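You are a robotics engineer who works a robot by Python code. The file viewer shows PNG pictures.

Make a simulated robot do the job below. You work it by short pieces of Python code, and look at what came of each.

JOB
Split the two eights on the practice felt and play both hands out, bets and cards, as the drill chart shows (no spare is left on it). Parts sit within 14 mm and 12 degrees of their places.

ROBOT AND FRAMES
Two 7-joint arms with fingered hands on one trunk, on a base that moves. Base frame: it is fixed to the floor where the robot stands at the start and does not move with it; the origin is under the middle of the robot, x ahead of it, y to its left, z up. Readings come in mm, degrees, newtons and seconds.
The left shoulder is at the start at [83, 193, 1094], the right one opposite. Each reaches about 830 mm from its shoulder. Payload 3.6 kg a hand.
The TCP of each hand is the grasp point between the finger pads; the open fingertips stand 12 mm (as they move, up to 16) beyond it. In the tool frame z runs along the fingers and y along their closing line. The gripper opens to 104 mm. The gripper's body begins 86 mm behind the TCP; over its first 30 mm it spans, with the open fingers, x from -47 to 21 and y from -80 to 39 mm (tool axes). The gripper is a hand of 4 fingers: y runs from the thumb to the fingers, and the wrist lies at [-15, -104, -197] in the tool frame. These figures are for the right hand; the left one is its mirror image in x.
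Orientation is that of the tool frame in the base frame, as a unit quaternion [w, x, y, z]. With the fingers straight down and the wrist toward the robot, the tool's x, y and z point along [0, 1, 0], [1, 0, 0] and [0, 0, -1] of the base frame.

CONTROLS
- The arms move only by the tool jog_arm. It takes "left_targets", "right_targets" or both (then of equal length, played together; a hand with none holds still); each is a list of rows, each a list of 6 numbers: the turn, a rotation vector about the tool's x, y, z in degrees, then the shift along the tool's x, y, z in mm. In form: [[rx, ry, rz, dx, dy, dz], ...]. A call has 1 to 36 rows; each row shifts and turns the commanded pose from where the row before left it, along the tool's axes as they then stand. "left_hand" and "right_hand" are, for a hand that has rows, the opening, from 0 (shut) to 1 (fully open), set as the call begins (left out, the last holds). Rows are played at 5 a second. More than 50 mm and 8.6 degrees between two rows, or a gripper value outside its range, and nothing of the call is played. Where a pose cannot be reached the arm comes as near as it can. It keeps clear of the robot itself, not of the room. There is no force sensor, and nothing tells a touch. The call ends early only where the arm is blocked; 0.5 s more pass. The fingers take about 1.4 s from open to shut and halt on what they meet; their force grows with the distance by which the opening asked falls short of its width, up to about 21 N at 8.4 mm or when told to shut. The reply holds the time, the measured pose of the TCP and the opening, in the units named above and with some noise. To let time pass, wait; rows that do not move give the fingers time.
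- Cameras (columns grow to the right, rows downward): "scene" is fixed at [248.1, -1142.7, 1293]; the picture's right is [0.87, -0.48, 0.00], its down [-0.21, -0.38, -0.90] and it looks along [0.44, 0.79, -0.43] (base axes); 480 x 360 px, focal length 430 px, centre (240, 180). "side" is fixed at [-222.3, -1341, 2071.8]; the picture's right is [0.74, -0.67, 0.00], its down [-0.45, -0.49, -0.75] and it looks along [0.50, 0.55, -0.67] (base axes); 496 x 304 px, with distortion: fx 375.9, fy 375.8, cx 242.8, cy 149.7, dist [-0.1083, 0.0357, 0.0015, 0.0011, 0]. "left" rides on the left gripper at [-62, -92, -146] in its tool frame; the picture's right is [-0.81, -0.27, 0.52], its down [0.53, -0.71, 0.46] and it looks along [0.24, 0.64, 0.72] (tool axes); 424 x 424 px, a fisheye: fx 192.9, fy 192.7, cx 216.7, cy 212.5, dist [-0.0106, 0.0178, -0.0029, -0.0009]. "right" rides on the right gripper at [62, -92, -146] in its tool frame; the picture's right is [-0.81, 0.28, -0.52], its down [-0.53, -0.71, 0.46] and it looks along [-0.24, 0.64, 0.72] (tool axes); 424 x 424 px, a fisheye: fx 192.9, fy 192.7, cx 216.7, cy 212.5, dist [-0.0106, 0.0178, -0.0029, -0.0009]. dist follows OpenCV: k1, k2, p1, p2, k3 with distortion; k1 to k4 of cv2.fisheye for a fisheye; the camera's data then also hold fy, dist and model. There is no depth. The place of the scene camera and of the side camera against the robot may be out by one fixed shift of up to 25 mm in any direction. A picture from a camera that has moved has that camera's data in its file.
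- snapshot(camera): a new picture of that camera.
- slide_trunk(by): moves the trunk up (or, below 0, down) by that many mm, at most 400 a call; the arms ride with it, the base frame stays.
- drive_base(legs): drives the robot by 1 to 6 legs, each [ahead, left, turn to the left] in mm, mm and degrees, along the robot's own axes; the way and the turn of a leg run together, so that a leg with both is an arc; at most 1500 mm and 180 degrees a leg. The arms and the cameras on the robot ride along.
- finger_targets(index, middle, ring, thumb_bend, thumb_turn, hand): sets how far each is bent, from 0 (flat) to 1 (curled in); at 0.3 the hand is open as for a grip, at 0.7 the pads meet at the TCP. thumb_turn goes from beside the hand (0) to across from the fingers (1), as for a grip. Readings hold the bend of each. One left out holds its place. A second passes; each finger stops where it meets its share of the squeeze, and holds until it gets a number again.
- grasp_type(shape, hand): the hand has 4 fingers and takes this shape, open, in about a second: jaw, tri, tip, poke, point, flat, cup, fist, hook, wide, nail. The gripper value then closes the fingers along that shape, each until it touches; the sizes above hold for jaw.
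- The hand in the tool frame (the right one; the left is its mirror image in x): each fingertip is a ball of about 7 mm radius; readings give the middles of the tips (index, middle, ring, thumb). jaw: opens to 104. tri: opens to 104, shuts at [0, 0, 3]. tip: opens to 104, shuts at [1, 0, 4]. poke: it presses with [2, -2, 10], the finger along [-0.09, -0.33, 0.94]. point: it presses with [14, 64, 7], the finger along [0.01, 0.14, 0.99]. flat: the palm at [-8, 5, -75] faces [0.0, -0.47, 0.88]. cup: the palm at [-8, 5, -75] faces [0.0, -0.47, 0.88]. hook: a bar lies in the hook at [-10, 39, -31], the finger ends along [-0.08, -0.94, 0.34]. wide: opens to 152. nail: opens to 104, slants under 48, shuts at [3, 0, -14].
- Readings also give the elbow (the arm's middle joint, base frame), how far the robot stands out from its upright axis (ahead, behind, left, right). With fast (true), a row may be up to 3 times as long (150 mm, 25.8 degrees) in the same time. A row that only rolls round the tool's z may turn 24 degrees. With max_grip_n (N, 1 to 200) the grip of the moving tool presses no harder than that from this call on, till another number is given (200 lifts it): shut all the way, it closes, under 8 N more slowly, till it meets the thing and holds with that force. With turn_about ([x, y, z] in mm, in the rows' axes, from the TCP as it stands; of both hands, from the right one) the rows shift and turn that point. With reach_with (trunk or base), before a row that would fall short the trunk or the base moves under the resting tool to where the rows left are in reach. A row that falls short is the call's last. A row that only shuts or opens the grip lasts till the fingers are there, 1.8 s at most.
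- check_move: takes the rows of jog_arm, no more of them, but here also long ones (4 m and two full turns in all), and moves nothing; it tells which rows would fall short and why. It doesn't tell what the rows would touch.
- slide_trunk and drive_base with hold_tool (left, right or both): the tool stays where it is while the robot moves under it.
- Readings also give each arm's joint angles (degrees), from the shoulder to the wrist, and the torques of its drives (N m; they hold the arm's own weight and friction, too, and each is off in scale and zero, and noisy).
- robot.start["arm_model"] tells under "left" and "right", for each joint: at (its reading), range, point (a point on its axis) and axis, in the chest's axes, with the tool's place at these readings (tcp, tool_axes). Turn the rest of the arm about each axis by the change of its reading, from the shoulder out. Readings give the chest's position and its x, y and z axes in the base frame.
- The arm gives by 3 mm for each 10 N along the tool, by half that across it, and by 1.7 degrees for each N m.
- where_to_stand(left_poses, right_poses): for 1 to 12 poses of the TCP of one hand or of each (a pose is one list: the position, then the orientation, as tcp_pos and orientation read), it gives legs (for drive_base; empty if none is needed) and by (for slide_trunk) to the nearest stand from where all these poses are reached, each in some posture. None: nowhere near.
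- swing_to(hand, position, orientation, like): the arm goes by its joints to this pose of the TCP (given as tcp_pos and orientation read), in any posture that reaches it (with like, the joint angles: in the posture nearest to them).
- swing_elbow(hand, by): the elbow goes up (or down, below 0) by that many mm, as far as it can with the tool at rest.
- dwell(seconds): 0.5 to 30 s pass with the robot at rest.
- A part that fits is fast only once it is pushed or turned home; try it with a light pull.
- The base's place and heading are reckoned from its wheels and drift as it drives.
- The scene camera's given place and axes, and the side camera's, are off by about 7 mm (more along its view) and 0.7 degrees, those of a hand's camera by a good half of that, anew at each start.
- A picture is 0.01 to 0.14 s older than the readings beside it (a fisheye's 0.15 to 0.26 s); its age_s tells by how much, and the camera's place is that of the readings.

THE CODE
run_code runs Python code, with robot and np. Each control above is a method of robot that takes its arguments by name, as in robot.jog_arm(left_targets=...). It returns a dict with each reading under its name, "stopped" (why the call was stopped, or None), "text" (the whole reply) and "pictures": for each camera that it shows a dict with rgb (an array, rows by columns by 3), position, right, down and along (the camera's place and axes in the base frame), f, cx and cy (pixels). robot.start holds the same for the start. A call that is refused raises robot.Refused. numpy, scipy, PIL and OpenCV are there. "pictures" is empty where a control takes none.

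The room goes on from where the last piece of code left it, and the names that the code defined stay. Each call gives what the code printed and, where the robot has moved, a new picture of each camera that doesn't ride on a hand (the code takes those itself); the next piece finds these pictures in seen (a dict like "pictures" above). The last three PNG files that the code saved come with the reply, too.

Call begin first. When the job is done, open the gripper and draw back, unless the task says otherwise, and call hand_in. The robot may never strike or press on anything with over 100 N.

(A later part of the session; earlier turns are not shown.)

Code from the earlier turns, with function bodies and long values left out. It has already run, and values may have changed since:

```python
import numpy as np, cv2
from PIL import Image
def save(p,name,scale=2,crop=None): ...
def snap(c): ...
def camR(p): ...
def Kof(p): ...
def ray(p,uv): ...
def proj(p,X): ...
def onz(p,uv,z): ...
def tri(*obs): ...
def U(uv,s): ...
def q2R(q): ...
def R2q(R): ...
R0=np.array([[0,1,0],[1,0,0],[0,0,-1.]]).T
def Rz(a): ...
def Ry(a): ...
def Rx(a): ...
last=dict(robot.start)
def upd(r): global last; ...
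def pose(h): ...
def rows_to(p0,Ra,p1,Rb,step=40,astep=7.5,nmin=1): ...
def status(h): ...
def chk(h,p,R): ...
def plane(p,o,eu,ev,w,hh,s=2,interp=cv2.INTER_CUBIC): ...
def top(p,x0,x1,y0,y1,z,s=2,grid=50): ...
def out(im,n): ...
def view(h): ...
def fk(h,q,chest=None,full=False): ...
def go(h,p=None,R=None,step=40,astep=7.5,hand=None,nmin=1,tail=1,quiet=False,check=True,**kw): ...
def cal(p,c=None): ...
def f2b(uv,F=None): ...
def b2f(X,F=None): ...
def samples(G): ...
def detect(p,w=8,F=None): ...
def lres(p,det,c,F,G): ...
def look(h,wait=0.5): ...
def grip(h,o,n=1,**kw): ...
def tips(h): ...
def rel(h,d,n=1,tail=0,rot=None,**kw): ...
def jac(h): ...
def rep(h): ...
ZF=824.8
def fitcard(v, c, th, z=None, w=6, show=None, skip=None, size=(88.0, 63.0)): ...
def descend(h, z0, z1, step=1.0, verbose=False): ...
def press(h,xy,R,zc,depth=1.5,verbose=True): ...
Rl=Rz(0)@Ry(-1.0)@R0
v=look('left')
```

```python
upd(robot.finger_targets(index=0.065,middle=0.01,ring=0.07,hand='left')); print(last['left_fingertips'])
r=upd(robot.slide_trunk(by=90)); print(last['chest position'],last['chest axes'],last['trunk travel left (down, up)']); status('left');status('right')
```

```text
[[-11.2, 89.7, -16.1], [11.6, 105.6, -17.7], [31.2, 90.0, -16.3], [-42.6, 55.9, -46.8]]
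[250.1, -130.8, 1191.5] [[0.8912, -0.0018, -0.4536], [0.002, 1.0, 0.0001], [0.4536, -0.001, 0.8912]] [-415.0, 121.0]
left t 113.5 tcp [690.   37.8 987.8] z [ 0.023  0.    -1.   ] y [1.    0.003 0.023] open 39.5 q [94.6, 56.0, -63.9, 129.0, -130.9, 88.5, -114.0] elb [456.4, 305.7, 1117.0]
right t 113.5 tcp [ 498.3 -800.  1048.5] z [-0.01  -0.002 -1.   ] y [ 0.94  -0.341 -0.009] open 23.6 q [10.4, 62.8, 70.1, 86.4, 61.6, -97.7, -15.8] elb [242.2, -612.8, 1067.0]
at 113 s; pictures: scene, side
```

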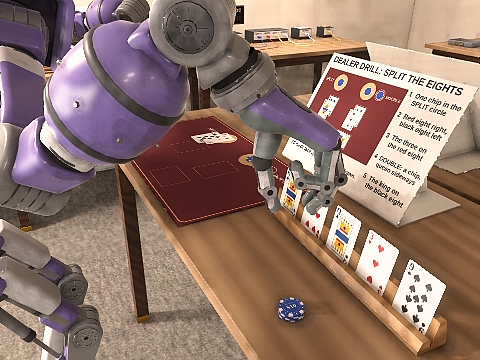

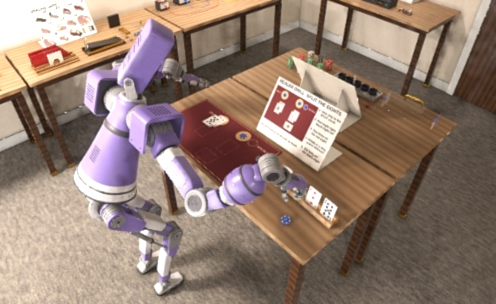

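```python
def padpose(h,xy,R,zs):
    T=np.array(last[h+'_fingertips'])[:3]@R.T
    c=T.mean(0); return np.array(xy)-c[:2], zs+7-c[2], T-c
Rl=Ry(4)@R0
xy,zc,T=padpose('left',(738,-20),Rl,825.4); print(xy,zc,T.round(1))
def rep(h): print(last[h+'_tcp_pos'],'tipz',tips(h)[:,2].round(1),'tq',last[h+'_joint torques'],'bend',last[h+'_bend'],last[h+'_opening'])
go('left',[xy[0],xy[1],880],Rl)
press('left',xy,Rl,zc,depth=2.5)
v=look('left',0); save(v,'a.png',4,(140,100,340,300))
rel('left',[-10,25,0],n=4); rep('left')
v=look('left'); save(v,'b.png',4,(140,100,340,300))
```

```text
[641.96672571 -30.53333333] 822.3745210137272 [[ -5.4 -21.7  -0.2]
 [ 10.5   1.1   0.3]
 [ -5.1  20.7  -0. ]]
left at [641.  -27.  880.9] err [-1.   3.5  0.9] [ 0.24 -0.03 -0.09] open 39.6 q [84.0, 45.5, -74.4, 129.8, -145.5, 90.9, -102.9] elb [472.1, 262.4, 1061.5]
828.3 [641.0, -32.6, 827.6] tipz [837.9 838.6 838.2 870.7] tq [8.45, 2.55, 4.36, 4.28, -0.88, -0.08, 0.08] bend [0.06, 0.01, 0.07, 0.32, 0.01] 39.6
826.4 [641.5, -32.0, 826.1] tipz [836.6 837.2 836.9 869.2] tq [8.58, 3.52, 4.39, 4.95, -0.85, -0.27, 0.08] bend [0.06, 0.01, 0.07, 0.32, 0.01] 39.6
824.8 [641.5, -32.8, 825.4] tipz [835.9 836.5 836.1 868.6] tq [9.08, 2.26, 4.53, 4.49, -0.68, -0.16, -0.02] bend [0.06, 0.01, 0.07, 0.32, 0.01] 39.6
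823.5 [639.8, -30.7, 824.4] tipz [835.  835.7 835.2 867.7] tq [8.69, 3.6, 4.38, 5.26, -0.81, -0.12, 0.05] bend [0.06, 0.01, 0.07, 0.32, 0.01] 39.6
822.0 [642.0, -31.3, 823.2] tipz [833.7 834.3 833.9 866.4] tq [8.55, 2.43, 4.46, 4.35, -0.78, -0.18, 0.01] bend [0.06, 0.01, 0.07, 0.32, 0.01] 39.6
820.5 [639.6, -32.1, 822.2] tipz [832.7 833.3 832.9 865.4] tq [8.45, 3.43, 4.58, 5.42, -0.8, -0.26, 0.08] bend [0.06, 0.01, 0.07, 0.32, 0.01] 39.6
819.9 [640.9, -32.3, 820.1] tipz [830.6 831.2 830.8 863.3] tq [8.42, 3.56, 4.33, 4.51, -0.77, -0.26, -0.01] bend [0.06, 0.01, 0.07, 0.32, 0.01] 39.6
[630.3, -6.8, 821.0] tipz [833.6 832.3 831.8 864.3] tq [8.12, 3.9, 4.63, 4.64, -0.62, -0.11, 0.07] bend [0.06, 0.01, 0.07, 0.32, 0.01] 39.6
at 122 s; pictures: scene, side, a.png, b.png
```

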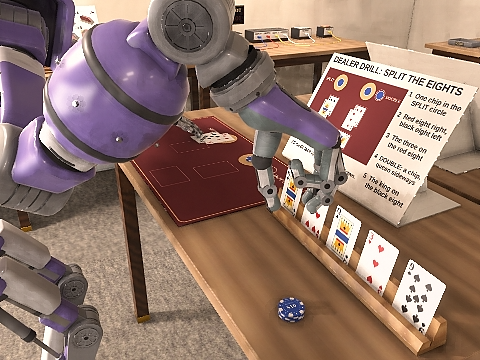

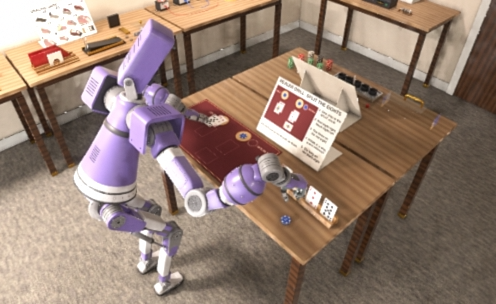

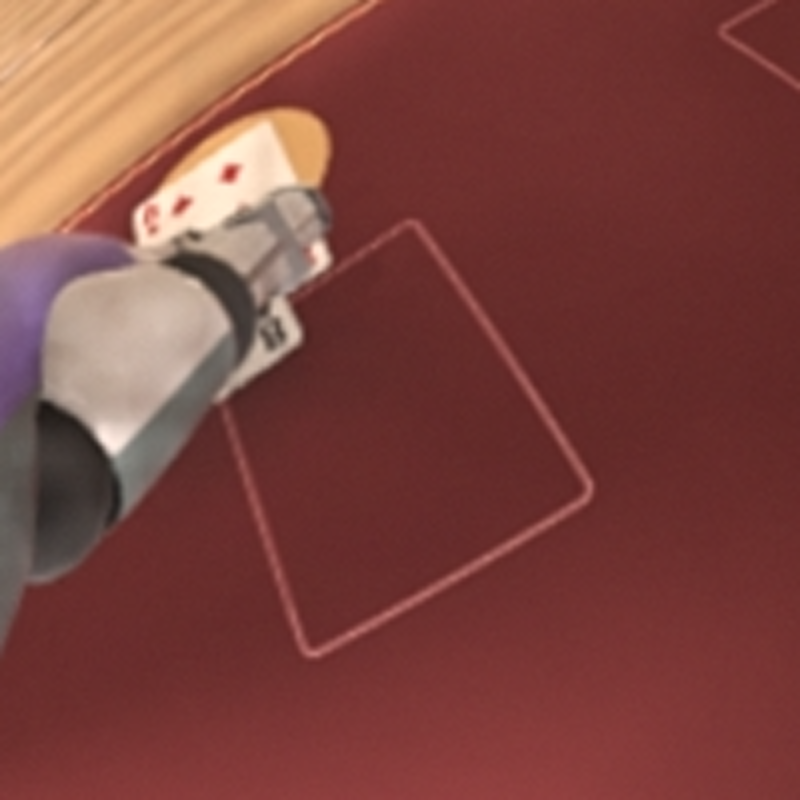

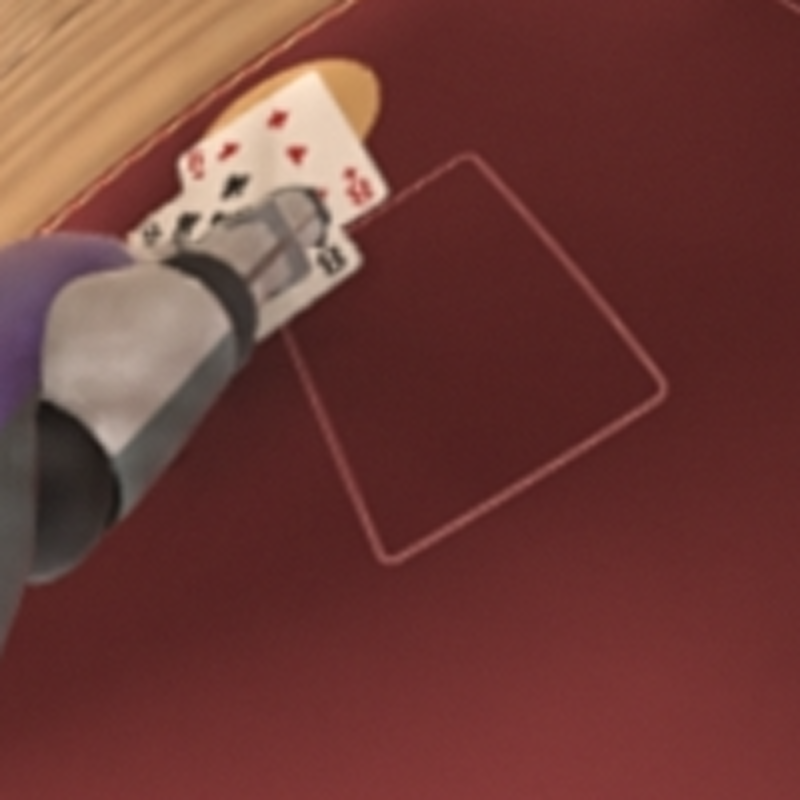

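```python
SIG=np.array([.25,.8,.15,.6,.09,.08,.07])
def fz(h,t0):
    J=jac(h)[2]; d=np.array(last[h+'_joint torques'])-t0
    return -float((J*d/SIG**2).sum()/(J*J/SIG**2).sum())
def touch(h,zmin,F=3.0,step=1.0,nfree=3,verbose=True):
    T=[];z=[];cum=0
    for i in range(nfree):
        rel(h,[0,0,-step]);cum+=step;T.append(last[h+'_joint torques']);z.append(last[h+'_tcp_pos'][2]+cum)
    t0=np.mean(T,0);z0=np.mean(z)
    while z0-cum>zmin:
        rel(h,[0,0,-step]);cum+=step;f=fz(h,t0)
        if verbose: print('cmd %.1f F %.1f'%(z0-cum,f),end=' ');rep(h)
        if f>F: break
    return t0
rel('left',[0,0,10],n=2)
go('left',[xy[0],xy[1],zc+10],Rl); go('left',[xy[0],xy[1],zc+5],Rl)
t0=touch('left',zc-9,F=3.5)
```

```text
left at [640.4 -28.1 833.1] err [-1.6  2.4  0.7] [-0.23  0.13  0.41] open 39.5 q [79.3, 44.8, -77.8, 125.6, -152.0, 85.4, -101.7] elb [461.0, 260.8, 1038.0]
left at [642.9 -32.  828.4] err [ 0.9 -1.5  1. ] [ 0.4  -0.03 -0.18] open 39.5 q [79.0, 44.1, -78.4, 124.5, -153.0, 84.9, -102.1] elb [466.1, 260.6, 1038.1]
cmd 822.0 F -0.1 [643.8, -31.7, 822.9] tipz [834.7 833.3 833.1 865.5] tq [8.74, 2.48, 4.41, 4.42, -0.82, -0.25, 0.08] bend [0.06, 0.01, 0.07, 0.32, 0.01] 39.5
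cmd 821.0 F 0.1 [643.0, -32.7, 821.0] tipz [832.8 831.4 831.2 863.6] tq [8.81, 2.26, 4.34, 4.5, -0.81, -0.06, 0.06] bend [0.06, 0.01, 0.07, 0.32, 0.01] 39.5
cmd 820.0 F 0.6 [643.8, -31.0, 820.3] tipz [832.2 830.9 830.6 863. ] tq [8.35, 3.48, 4.29, 4.85, -0.74, -0.13, 0.05] bend [0.06, 0.01, 0.07, 0.32, 0.01] 39.6
cmd 819.0 F 1.5 [644.4, -31.9, 819.9] tipz [832.  830.8 832.  862.7] tq [8.16, 2.24, 3.98, 4.72, -0.62, -0.11, 0.06] bend [0.06, 0.01, 0.07, 0.32, 0.0] 39.6
cmd 818.0 F 2.1 [643.5, -31.6, 817.7] tipz [830.  830.  829.2 860.7] tq [7.96, 2.68, 3.96, 3.8, -0.33, -0.22, -0.04] bend [0.06, 0.0, 0.06, 0.32, 0.0] 39.6
cmd 817.0 F 4.1 [643.9, -31.6, 817.8] tipz [829.  829.2 828.7 860.9] tq [7.21, 2.85, 3.3, 4.58, -0.14, -0.02, 0.05] bend [0.06, 0.02, 0.07, 0.32, 0.0] 39.9
at 129 s; pictures: scene, side
```

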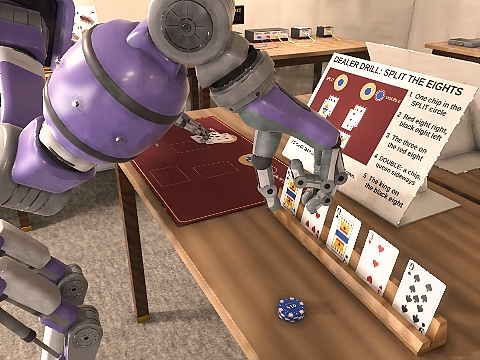

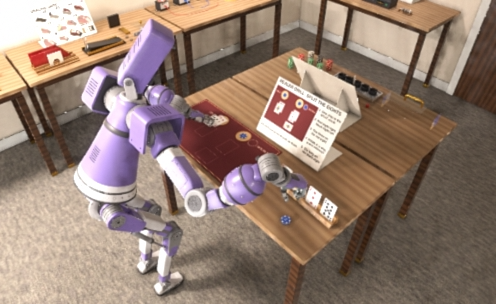

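```python
v=look('left',0); a=cv2.resize(v['rgb'][100:300,140:340],None,fx=3.5,fy=3.5,interpolation=cv2.INTER_CUBIC)
rel('left',[-10,25,0],n=4); rep('left'); print(fz('left',t0))
v=look('left'); b=cv2.resize(v['rgb'][100:300,140:340],None,fx=3.5,fy=3.5,interpolation=cv2.INTER_CUBIC)
out(np.hstack([a,b]),'a.png'); out(top(v,600,850,-200,100,ZF+0.5,3),'t.png')
```

```text
[634.5, -5.5, 818.1] tipz [829.9 831.5 830.9 861.1] tq [7.71, 3.32, 3.77, 4.46, -0.26, 0.04, 0.05] bend [0.05, 0.0, 0.06, 0.32, 0.0] 39.5
2.8230198833491125
at 131 s; pictures: scene, side, a.png, t.png
```

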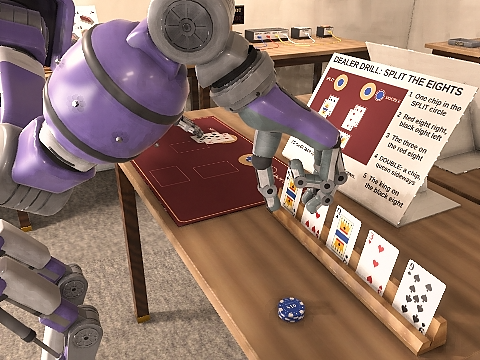

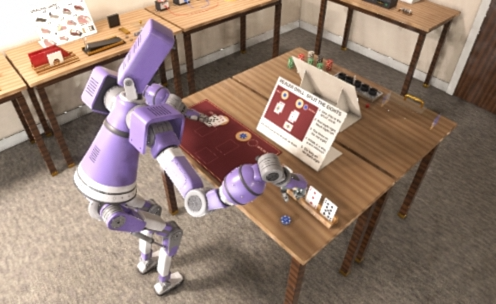

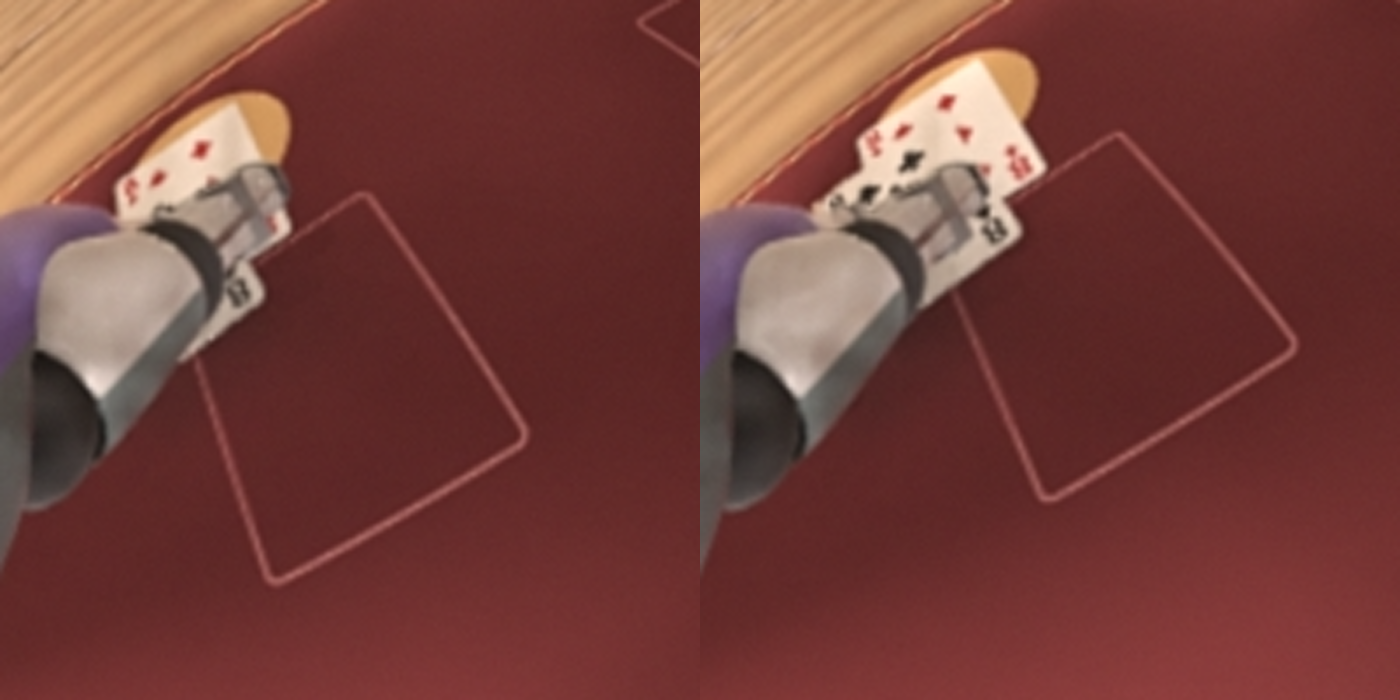

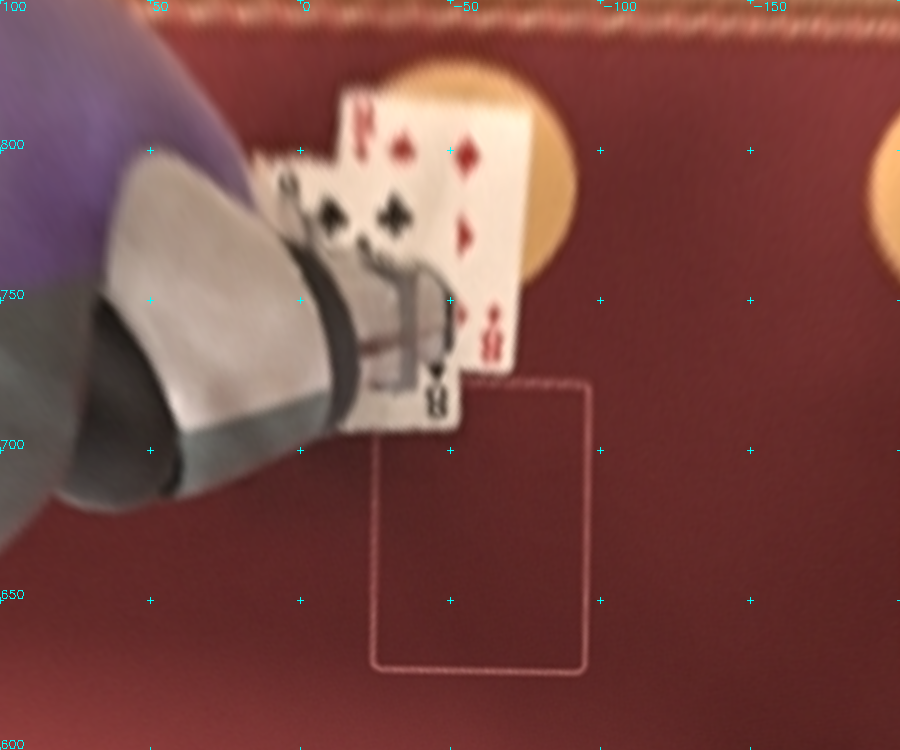

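```python
def crop(v,c=(140,100,340,300),s=2.5): return cv2.resize(v['rgb'][c[1]:c[3],c[0]:c[2]],None,fx=s,fy=s,interpolation=cv2.INTER_CUBIC)
def wrench(h,t0,pt=None):
    J=jac(h); d=np.array(last[h+'_joint torques'])-t0
    Jv=J[:3].copy()
    if pt is not None: Jv=Jv+np.cross(J[3:].T,(pt-pose(h)[0])/1000).T
    return -np.linalg.lstsq((Jv/SIG).T,d/SIG,rcond=None)[0]
rel('left',[0,0,12],n=2)
xy,zc,T=padpose('left',(724,-25),Rl,823.8)
go('left',[xy[0],xy[1],zc+10],Rl); go('left',[xy[0],xy[1],zc+5],Rl)
t0=touch('left',zc-9,F=1.2)
ims=[top(look('left',0),670,830,-110,30,ZF,3)]
rel('left',[0,10,0],n=12); print('F',wrench('left',t0,tips('left')[:3].mean(0)).round(1)); rep('left')
ims.append(top(look('left'),670,830,-110,30,ZF,3))
rel('left',[0,0,-5],n=3); print('F',wrench('left',t0,tips('left')[:3].mean(0)).round(1)); rep('left')
rel('left',[0,10,0],n=12); print('F',wrench('left',t0,tips('left')[:3].mean(0)).round(1)); rep('left')
ims.append(top(look('left'),670,830,-110,30,ZF,3))
out(np.hstack(ims),'t.png')
```

```text
left at [628.5 -36.3 830.7] err [ 0.7 -0.1  0.6] [0.   0.21 0.  ] open 39.9 q [78.4, 44.0, -78.7, 127.4, -153.7, 87.2, -100.3] elb [464.4, 257.2, 1036.7]
left at [628.1 -35.7 824.2] err [ 0.3  0.5 -0.9] [-0.16  0.21  0.01] open 39.9 q [77.7, 44.0, -79.1, 126.9, -154.6, 86.4, -100.2] elb [464.1, 257.5, 1030.5]
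cmd 820.5 F 1.4 [628.0, -36.7, 821.3] tipz [831.9 831.8 830.7 864. ] tq [7.91, 2.31, 3.79, 5.18, -0.69, -0.1, 0.05] bend [0.06, 0.01, 0.07, 0.32, 0.0] 39.9
F [ 1.5  0.1 -1.4]
[629.8, -26.9, 820.7] tipz [831.6 831.5 832.  863.6] tq [8.51, 3.46, 4.5, 4.42, -0.59, -0.25, -0.05] bend [0.06, 0.01, 0.07, 0.32, 0.0] 39.9
F [ 2.4 -0.3  1.4]
[627.5, -26.3, 817.6] tipz [832.4 831.4 829.7 861.2] tq [6.97, 2.78, 3.18, 4.22, -0.01, -0.02, 0.08] bend [0.03, 0.0, 0.06, 0.32, 0.0] 39.1
F [1.9 0.1 0.8]
[628.8, -17.5, 817.2] tipz [830.  830.5 829.8 860.8] tq [6.99, 3.66, 3.87, 3.84, -0.04, -0.19, 0.06] bend [0.06, 0.0, 0.05, 0.32, 0.01] 39.2
at 143 s; pictures: scene, side, t.png
```

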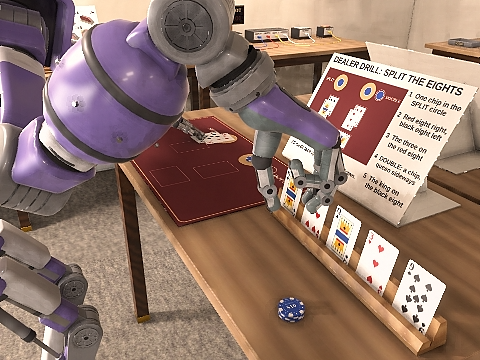

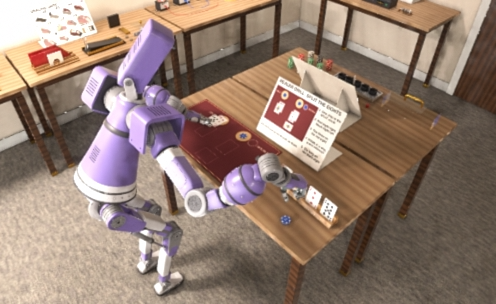

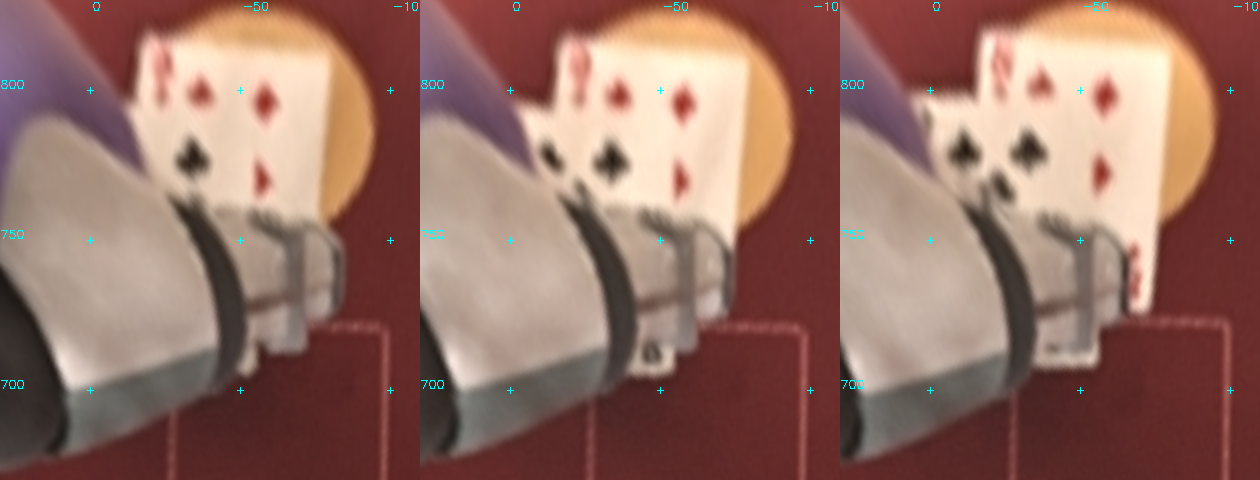

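```python
rel('left',[0,0,15],n=2)
go('left',[690,40,900],R0)
upd(robot.grasp_type(shape='tri',hand='left')); grip('left',0.9); upd(robot.dwell(seconds=0.5)); print(last['left_fingertips'])
v=look('left'); B8=fitcard(v,(752,-24),0); out(top(v,600,850,-200,100,ZF+0.5,3),'t.png')
def tippose(h,xy,R,zs,ids=(0,1)):
    T=np.array(last[h+'_fingertips'])[list(ids)]@R.T
    c=T.mean(0); return np.array(xy)-c[:2], zs+7-c[2], T-c
Rl=Ry(4)@R0
xy,zc,T=tippose('left',(B8[0]+44.5+8,B8[1]),Rl,825.2); print(xy,zc,T.round(1))
go('left',[xy[0],xy[1],zc+25],Rl);go('left',[xy[0],xy[1],zc+10],Rl); go('left',[xy[0],xy[1],zc+5],Rl)
t0=touch('left',zc-5,F=2)
ims=[crop(look('left',0))]
rel('left',[-20,0,0],n=10); rep('left')
v=look('left');ims.append(crop(v)); out(np.hstack(ims),'a.png'); out(top(v,600,850,-200,100,ZF+0.5,3),'t2.png')
```

```text
left at [692.5  39.4 899.8] err [ 2.5 -0.6 -0.2] [-0.16 -0.16 -0.16] open 39.8 q [86.1, 56.1, -71.2, 124.8, -142.1, 78.2, -111.9] elb [440.4, 305.6, 1088.8]
[[-8.0, 54.4, 4.6], [8.6, 54.2, 4.4], [25.5, -8.1, -55.3], [-0.2, -54.2, 2.7]]
card [751.1 -22.    1.7] size [89.8 63.9] n [12 18 26  9] med res 0.1
[749.76064778 -22.28814971] 840.4768147504752 [[ 0.1 -8.3 -0.1]
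 [-0.1  8.3  0.1]]
left at [749.8 -23.5 866.8] err [ 0.  -1.2  1.3] [ 0.4  -0.19 -0.1 ] open 92.5 q [88.4, 38.5, -73.7, 104.9, -141.7, 78.5, -115.3] elb [497.3, 234.2, 1064.2]
left at [748.6 -20.5 850.2] err [-1.2  1.8 -0.3] [-0.15  0.05  0.41] open 92.5 q [86.7, 38.8, -74.3, 103.8, -142.9, 76.3, -114.8] elb [495.6, 235.4, 1058.1]
left at [750.4 -23.3 844.6] err [ 0.6 -1.  -0.9] [-0.25  0.13 -0.07] open 92.5 q [86.5, 38.4, -74.6, 102.9, -143.2, 75.4, -115.3] elb [500.8, 234.0, 1055.0]
cmd 841.4 F -0.0 [750.4, -22.9, 841.7] tipz [833.2 833.4 897.3 842.3] tq [11.19, 1.51, 4.95, 3.51, -0.68, -0.38, 0.09] bend [0.34, 0.34, 0.95, 0.34, 0.98] 92.5
cmd 840.4 F -0.1 [750.4, -23.0, 841.5] tipz [833.  833.2 897.1 842.1] tq [11.31, 1.88, 5.05, 3.79, -0.56, -0.26, 0.01] bend [0.34, 0.34, 0.95, 0.34, 0.98] 92.5
cmd 839.4 F 0.1 [749.5, -23.1, 840.0] tipz [831.5 831.7 895.6 840.6] tq [11.15, 1.39, 4.92, 3.67, -0.68, -0.36, 0.06] bend [0.34, 0.34, 0.95, 0.34, 0.98] 92.5
cmd 838.4 F 1.7 [749.2, -21.6, 838.5] tipz [830.2 830.4 894.1 838.9] tq [10.18, 2.56, 4.53, 3.91, -0.38, -0.23, 0.05] bend [0.34, 0.34, 0.95, 0.34, 0.98] 92.2
cmd 837.4 F 3.9 [749.5, -21.5, 838.5] tipz [830.4 830.6 894.1 838.7] tq [9.24, 2.25, 3.77, 3.17, -0.06, -0.19, 0.04] bend [0.34, 0.34, 0.95, 0.34, 0.98] 92.5
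[729.9, -22.2, 840.4] tipz [832.3 833.1 896.  840.6] tq [9.36, 2.81, 4.27, 3.5, -0.16, 0.02, 0.02] bend [0.34, 0.34, 0.95, 0.34, 0.98] 92.4
at 157 s; pictures: scene, side, t.png, a.png, t2.png
```

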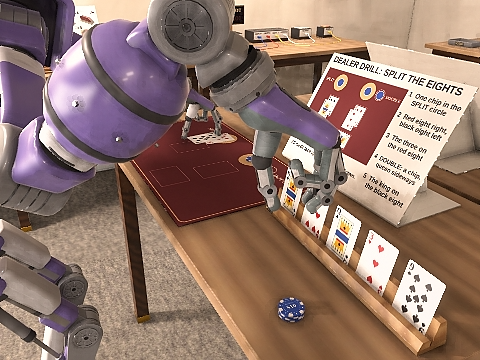

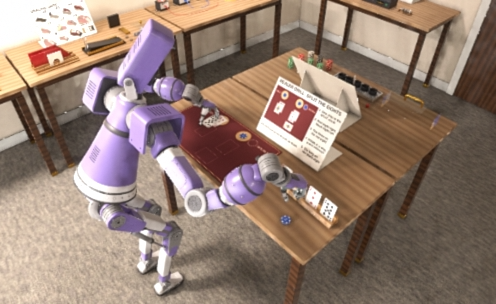

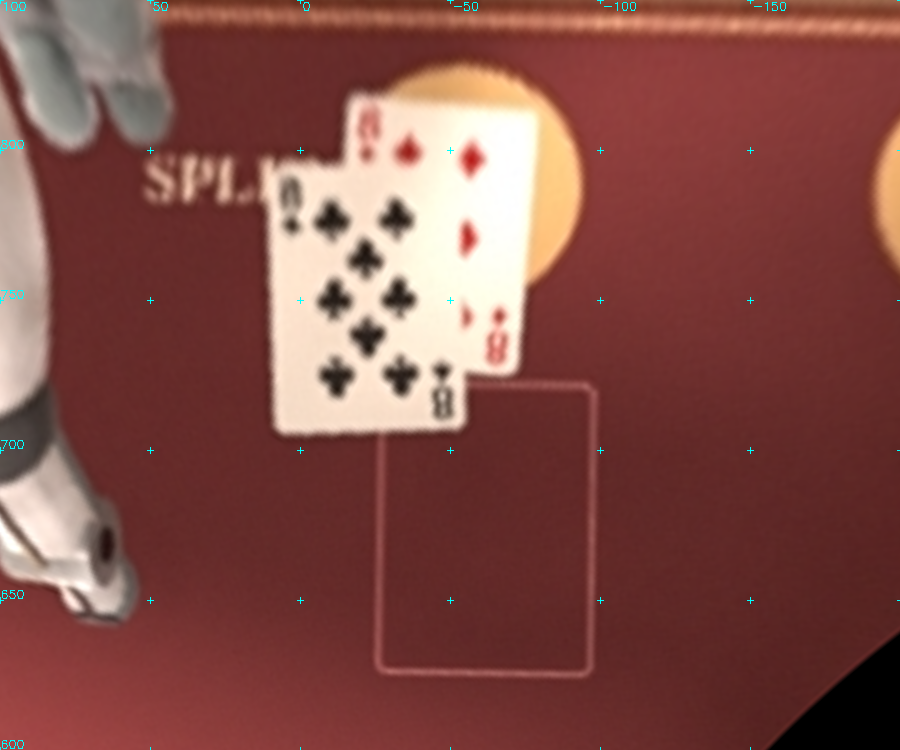

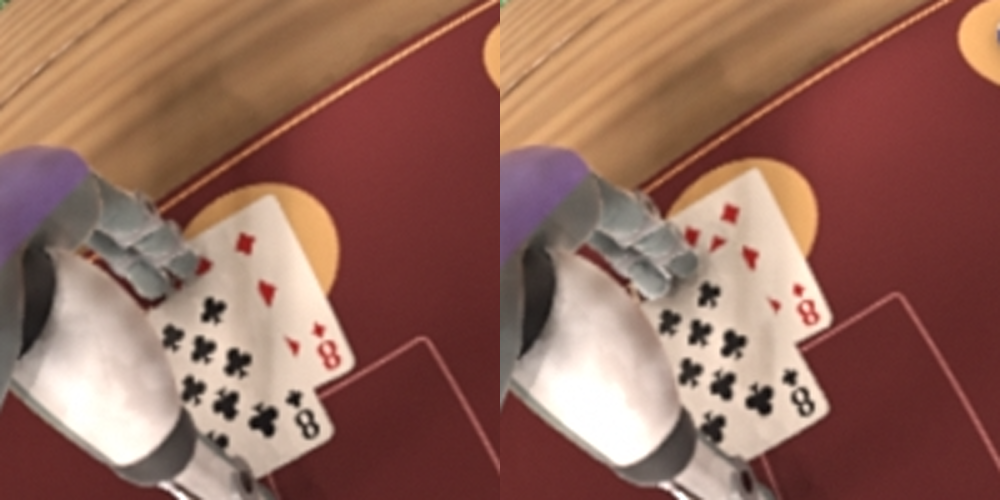

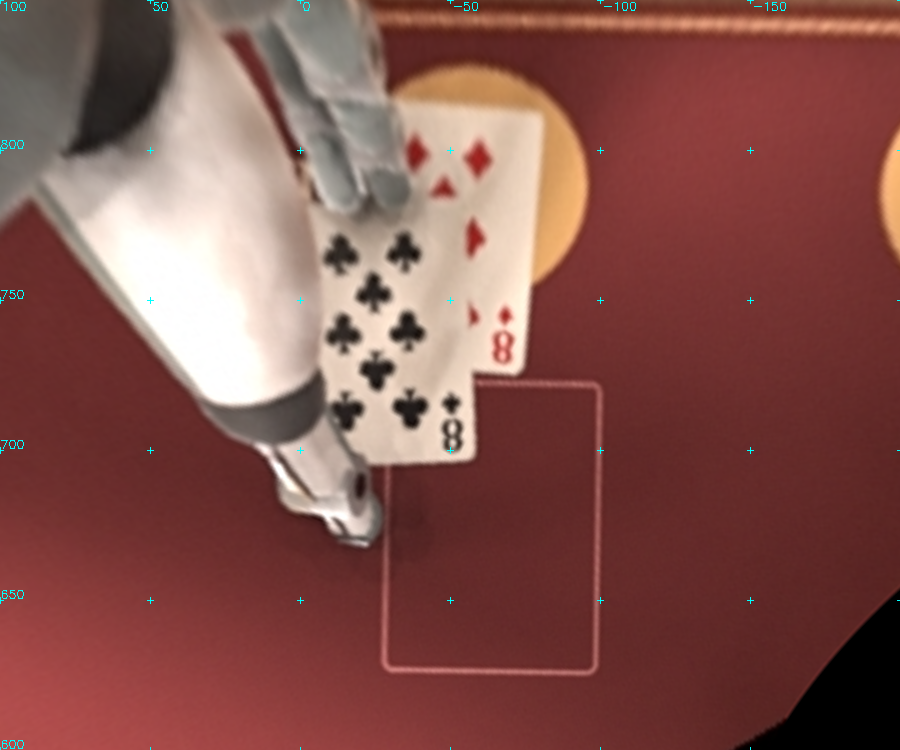

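```python
ims=[]
for d in ([-20,4,0],[-22,5,0],[-22,5,0]):
    rel('left',d,n=8); rep('left'); print(fz('left',t0))
    v=look('left'); ims.append(top(v,600,830,-110,50,ZF+0.5,3))
out(np.hstack(ims),'t.png')
```

```text
[708.4, -17.8, 839.1] tipz [831.2 831.3 894.7 839.2] tq [8.33, 3.32, 3.6, 3.3, 0.11, 0.13, 0.02] bend [0.34, 0.34, 0.95, 0.34, 0.98] 92.6
5.4394596280198115
[687.2, -12.1, 839.2] tipz [831.1 832.9 894.8 839.4] tq [7.67, 4.03, 3.55, 4.01, 0.05, 0.04, 0.06] bend [0.34, 0.33, 0.95, 0.34, 0.98] 92.9
5.9882237971536005
[665.1, -7.6, 838.4] tipz [830.2 830.2 894.1 838.7] tq [7.77, 3.46, 3.79, 4.29, -0.07, -0.12, 0.08] bend [0.34, 0.34, 0.95, 0.34, 0.98] 92.3
5.415408935258687
at 165 s; pictures: scene, side, t.png
```

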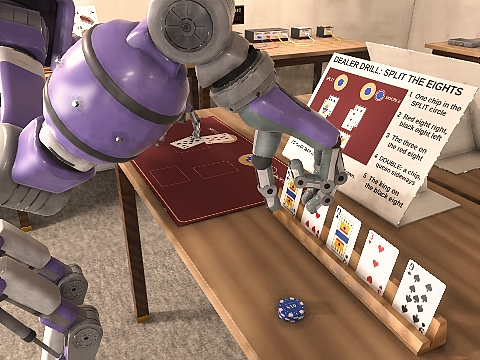

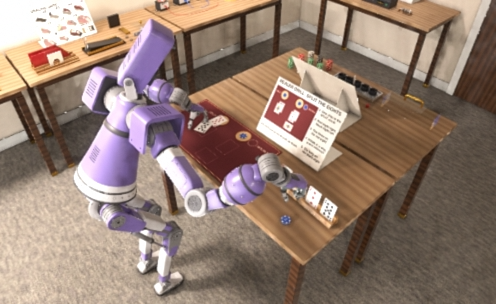

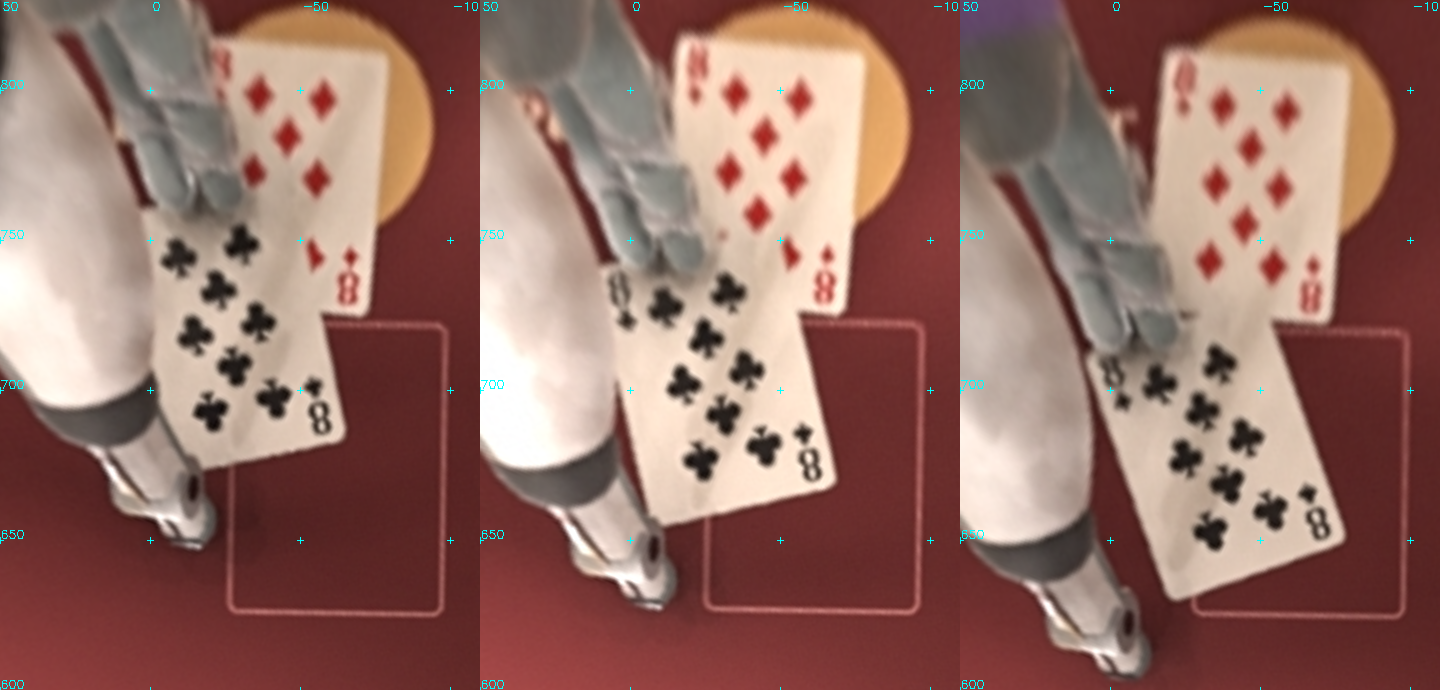

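```python
rel('left',[0,0,15],n=2)
go('left',[670,30,900],R0,quiet=True)
upd(robot.grasp_type(shape='tip',hand='left')); grip('left',0.38); upd(robot.dwell(seconds=0.5)); print(last['left_fingertips'])
v=look('left'); B8=fitcard(v,(680,-35),19); out(top(v,600,850,-200,100,ZF+0.5,3),'t.png')
Rl=Ry(-1.2)@R0
def settip(h,xy_,R,ids,zs=824.8,F=3.5,verbose=False):
    xy,zc,T=tippose(h,xy_,R,zs,ids)
    go(h,[xy[0],xy[1],zc+30],R,quiet=True);go(h,[xy[0],xy[1],zc+9],R,quiet=True); go(h,[xy[0],xy[1],zc+5],R,quiet=True)
    t0=touch(h,zc-5,F=F,verbose=verbose); print('F',round(fz(h,t0),1),tips(h)[list(ids)].round(1).tolist()); return t0
t0=settip('left',(678,-88),Rl,(0,3),F=3,verbose=True)
ims=[]
for d in ([0,30,0],[0,20,0],[0,20,0]):
    rel('left',d,n=8); rep('left'); print(fz('left',t0))
    v=look('left'); ims.append(top(v,600,830,-110,50,ZF+0.5,3))
out(np.hstack(ims),'t2.png')
```

```text
[[0.0, 26.9, 3.9], [8.9, -4.0, -46.7], [24.9, -7.2, -54.4], [0.2, -28.3, 2.7]]
card [681.3 -33.7  19.3] size [89.6 64. ] n [10 18 26 25] med res 0.07
cmd 835.7 F 1.2 [678.8, -88.0, 836.6] tipz [833.2 883.2 890.8 833.3] tq [9.06, 0.58, 4.23, 3.89, -0.72, -0.19, 0.07] bend [0.54, 0.93, 0.95, 0.55, 1.0] 38.0
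cmd 834.7 F 2.9 [678.9, -88.0, 836.4] tipz [833.  883.  890.7 833.2] tq [8.22, 0.51, 3.79, 3.28, -0.52, -0.1, 0.04] bend [0.54, 0.93, 0.95, 0.55, 1.0] 38.3
cmd 833.7 F 4.5 [678.1, -87.3, 837.0] tipz [833.6 883.6 891.3 834.1] tq [8.18, 0.86, 3.18, 2.82, -0.12, -0.21, -0.08] bend [0.54, 0.93, 0.95, 0.56, 1.0] 37.0
F 4.5 [[705.1, -87.1, 833.6], [650.9, -85.8, 834.1]]
[680.1, -59.7, 836.7] tipz [833.3 883.3 890.9 833.5] tq [8.44, 3.2, 3.61, 3.35, -0.18, 0.25, -0.16] bend [0.54, 0.93, 0.95, 0.54, 1.0] 38.7
3.7256522575676008
[679.1, -39.5, 837.0] tipz [833.4 883.6 891.2 833.3] tq [7.22, 3.96, 3.03, 2.88, -0.3, 0.19, -0.16] bend [0.54, 0.93, 0.95, 0.54, 1.0] 39.4
5.339368509095568
[678.4, -19.7, 836.2] tipz [832.7 882.8 890.4 833.4] tq [7.32, 4.56, 3.2, 2.68, -0.04, 0.33, -0.17] bend [0.54, 0.93, 0.95, 0.53, 1.0] 40.4
5.402032297676699
at 184 s; pictures: scene, side, t.png, t2.png
```

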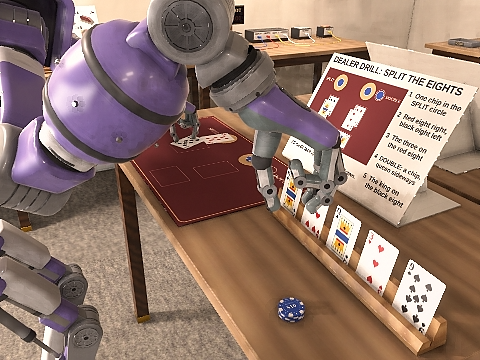

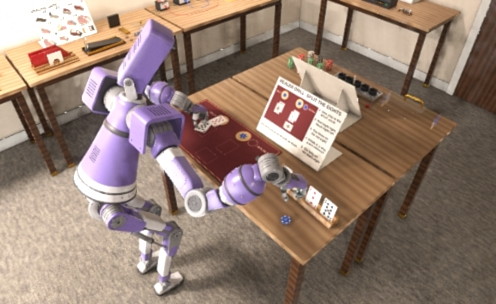

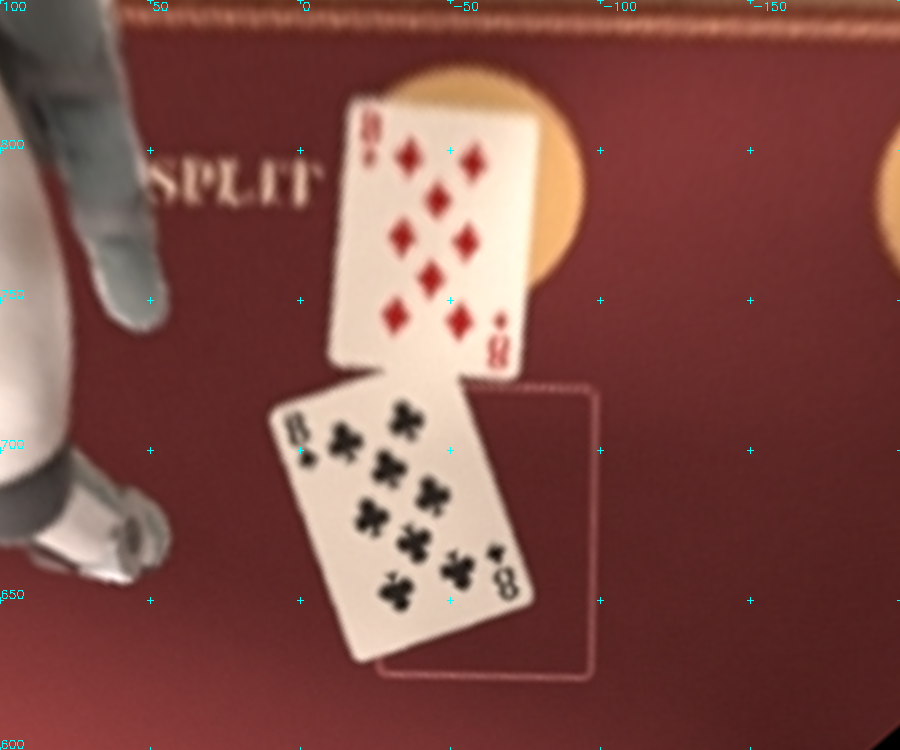

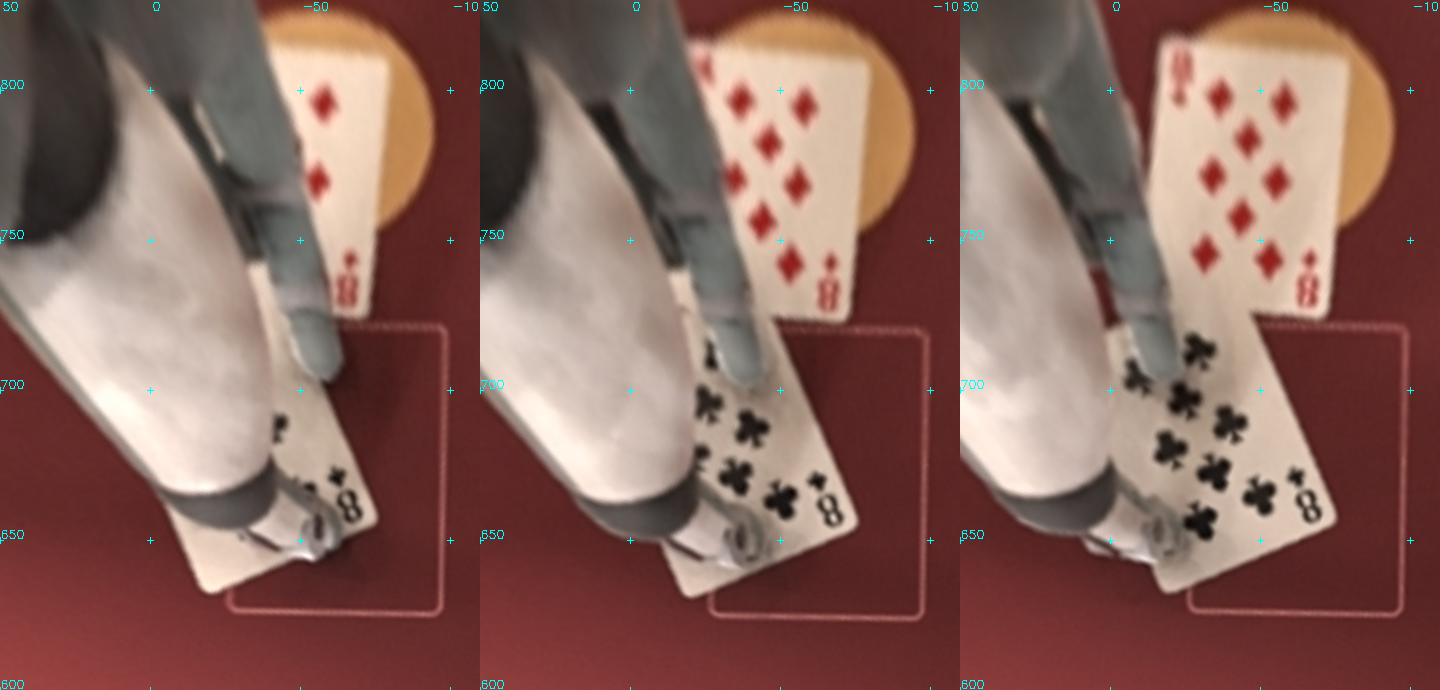

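```python
rel('left',[0,0,15],n=2)
go('left',[680,60,900],R0,quiet=True)
upd(robot.grasp_type(shape='tri',hand='left')); grip('left',0.9)
v=look('left'); B8=fitcard(v,(688,-33),23); R8=fitcard(v,(770,-45),-4.6); out(top(v,600,850,-200,100,ZF+0.5,3),'t.png')
go('left',[680,170,960],Rz(-20)@R0)
grip('right',0.9)
go('right',[620,-520,1030],Rz(20)@R0)
go('right',[720,-250,960],Rz(70)@R0)
Rr=Rz(90+R8[2])@Ry(6)@R0
go('right',[760,-75,900],Rr); print(last['right_fingertips'])
v=look('right'); fitcard(v,R8[:2],R8[2]); save(v,'r.png',2)
```

```text
card [684.7 -30.1  23.2] size [89.6 64.1] n [10 18 26 23] med res 0.07
card [771.4 -44.7  -5. ] size [88.9 64.1] n [17  7 26 26] med res 0.11
left at [680.8 171.7 960.5] err [0.8 1.7 0.5] [-0.31 -0.36  0.37] open 94.3 q [90.3, 82.1, -66.3, 118.9, -106.6, 53.6, -159.3] elb [335.7, 363.1, 1162.0]
right at [ 618.5 -519.1 1032.3] err [-1.5  0.9  2.3] [ 0.19 -0.13 -0.05] open 94.3 q [21.5, 68.2, 31.9, 118.0, 82.2, -85.0, -1.5] elb [281.9, -617.8, 1078.4]
right at [ 724.1 -251.3  956.8] err [ 4.1 -1.3 -3.2] [-0.51 -0.26  0.08] open 94.3 q [76.9, 36.8, -35.9, 98.4, 77.4, -85.4, -27.9] elb [478.1, -496.3, 1033.7]
right at [756.8 -77.6 900.1] err [-3.2 -2.6  0.1] [ 0.39  0.28 -0.31] open 94.3 q [87.2, 7.6, -50.7, 68.7, 68.3, -82.6, -39.0] elb [549.0, -344.7, 1042.9]
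[[8.7, 53.2, 4.0], [-9.1, 54.6, 4.2], [-25.5, -7.1, -54.4], [0.0, -54.5, 3.5]]
card [770.3 -44.1  -5. ] size [88.6 64.3] n [ 0  6 26 24] med res 0.1
at 197 s; pictures: scene, side, t.png, r.png
```

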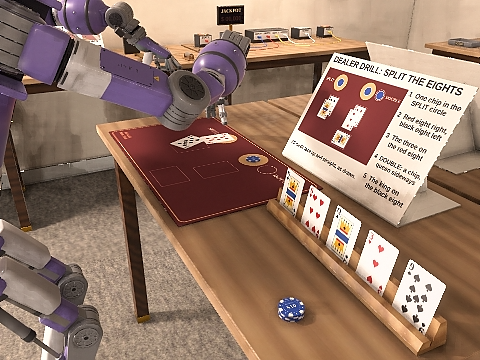

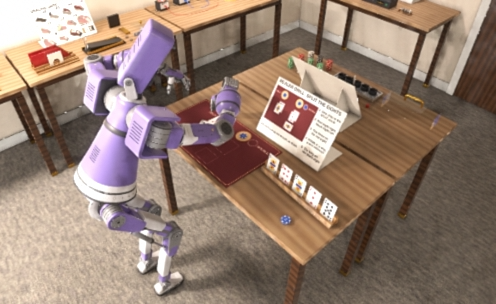

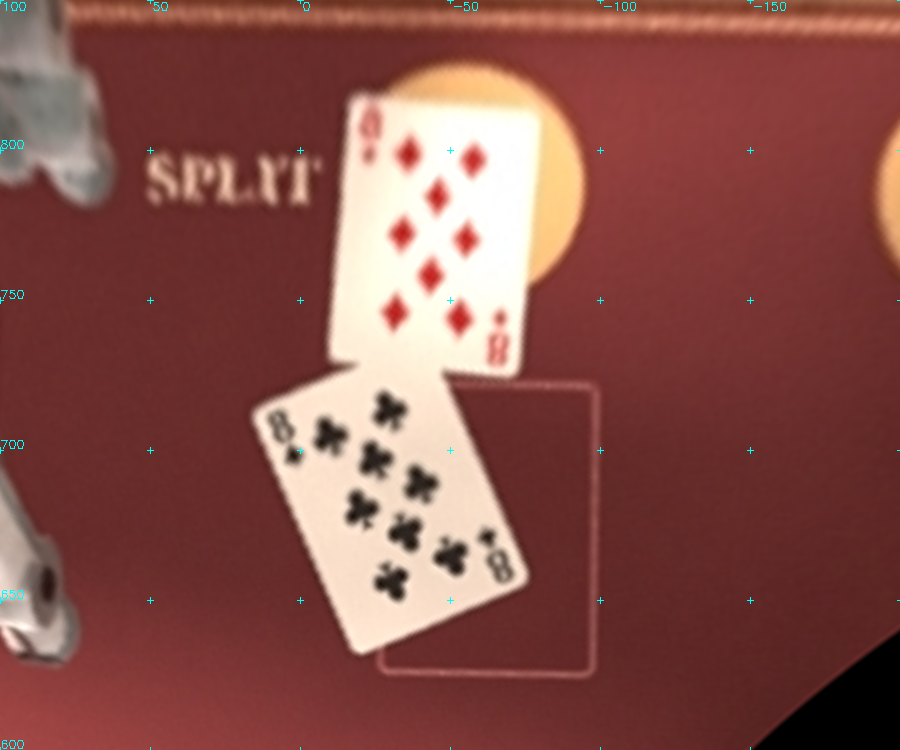

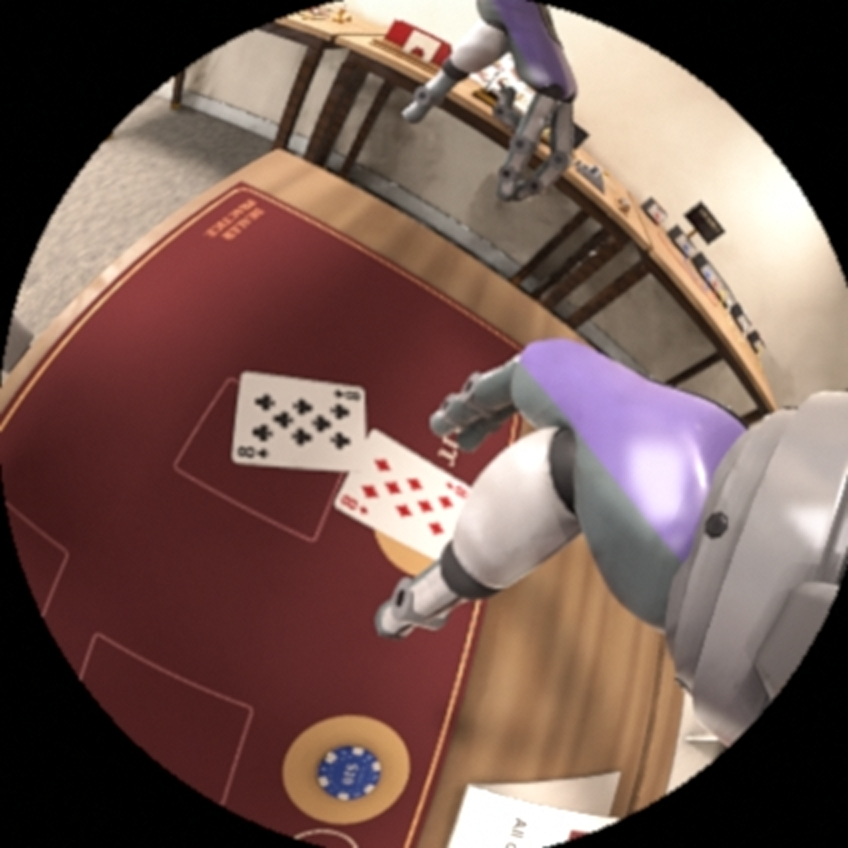

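```python
def u2(a): return np.array([np.cos(np.radians(a)),np.sin(np.radians(a))])
c=np.array([771,-44.4]); n=u2(90+R8[2])
t0=settip('right',c+n*(31.75+8),Rr,(0,1),F=3,verbose=True)
ims=[]
for d in (18,20):
    rel('right',np.r_[-n*d,0],n=8); rep('right'); print(fz('right',t0))
    v=look('right'); ims.append(top(v,640,840,-200,30,ZF+0.5,3))
out(np.hstack(ims),'t2.png')
```

```text
cmd 843.9 F -0.4 [769.4, -57.5, 843.9] tipz [834.2 833.8 898.8 846.3] tq [17.82, -2.79, 4.01, 3.77, 0.51, 0.36, -0.07] bend [0.34, 0.34, 0.95, 0.33, 0.98] 94.3
cmd 842.9 F 0.8 [770.5, -57.8, 842.9] tipz [833.2 832.8 897.8 845.3] tq [16.71, -2.01, 4.0, 4.23, 0.45, 0.29, 0.01] bend [0.34, 0.34, 0.95, 0.33, 0.98] 94.3
cmd 841.9 F 0.6 [770.5, -57.8, 842.9] tipz [833.2 832.8 897.8 845.3] tq [17.02, -2.11, 4.02, 3.66, 0.42, 0.28, 0.02] bend [0.34, 0.34, 0.95, 0.33, 0.98] 94.3
cmd 840.9 F 0.2 [770.1, -57.2, 843.2] tipz [833.5 833.1 898.1 845.6] tq [17.56, -2.54, 3.89, 3.52, 0.34, 0.33, 0.01] bend [0.34, 0.34, 0.95, 0.33, 0.98] 94.2
cmd 839.9 F 2.5 [770.9, -57.1, 841.0] tipz [831.4 831.  895.9 843.3] tq [16.11, -1.97, 3.51, 3.4, 0.3, 0.16, -0.06] bend [0.34, 0.34, 0.95, 0.33, 0.98] 93.9
cmd 838.9 F 4.7 [771.0, -56.7, 840.7] tipz [831.2 830.9 895.6 842.9] tq [14.92, -2.03, 3.02, 2.79, 0.15, 0.04, -0.01] bend [0.34, 0.34, 0.95, 0.33, 0.98] 93.8
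F 4.7 [[767.0, -3.6, 831.2], [784.8, -3.8, 830.9]]
[769.6, -74.6, 841.3] tipz [832.1 832.7 896.2 843. ] tq [14.55, -0.26, 3.05, 2.58, -0.11, -0.34, -0.02] bend [0.34, 0.34, 0.95, 0.33, 0.98] 93.9
5.71634469802547
[767.5, -95.6, 842.1] tipz [832.9 833.2 897.  843.8] tq [14.59, -0.05, 3.38, 2.75, -0.06, -0.26, -0.06] bend [0.34, 0.34, 0.95, 0.33, 0.98] 94.2
5.026950535721269
at 208 s; pictures: scene, side, t2.png
```

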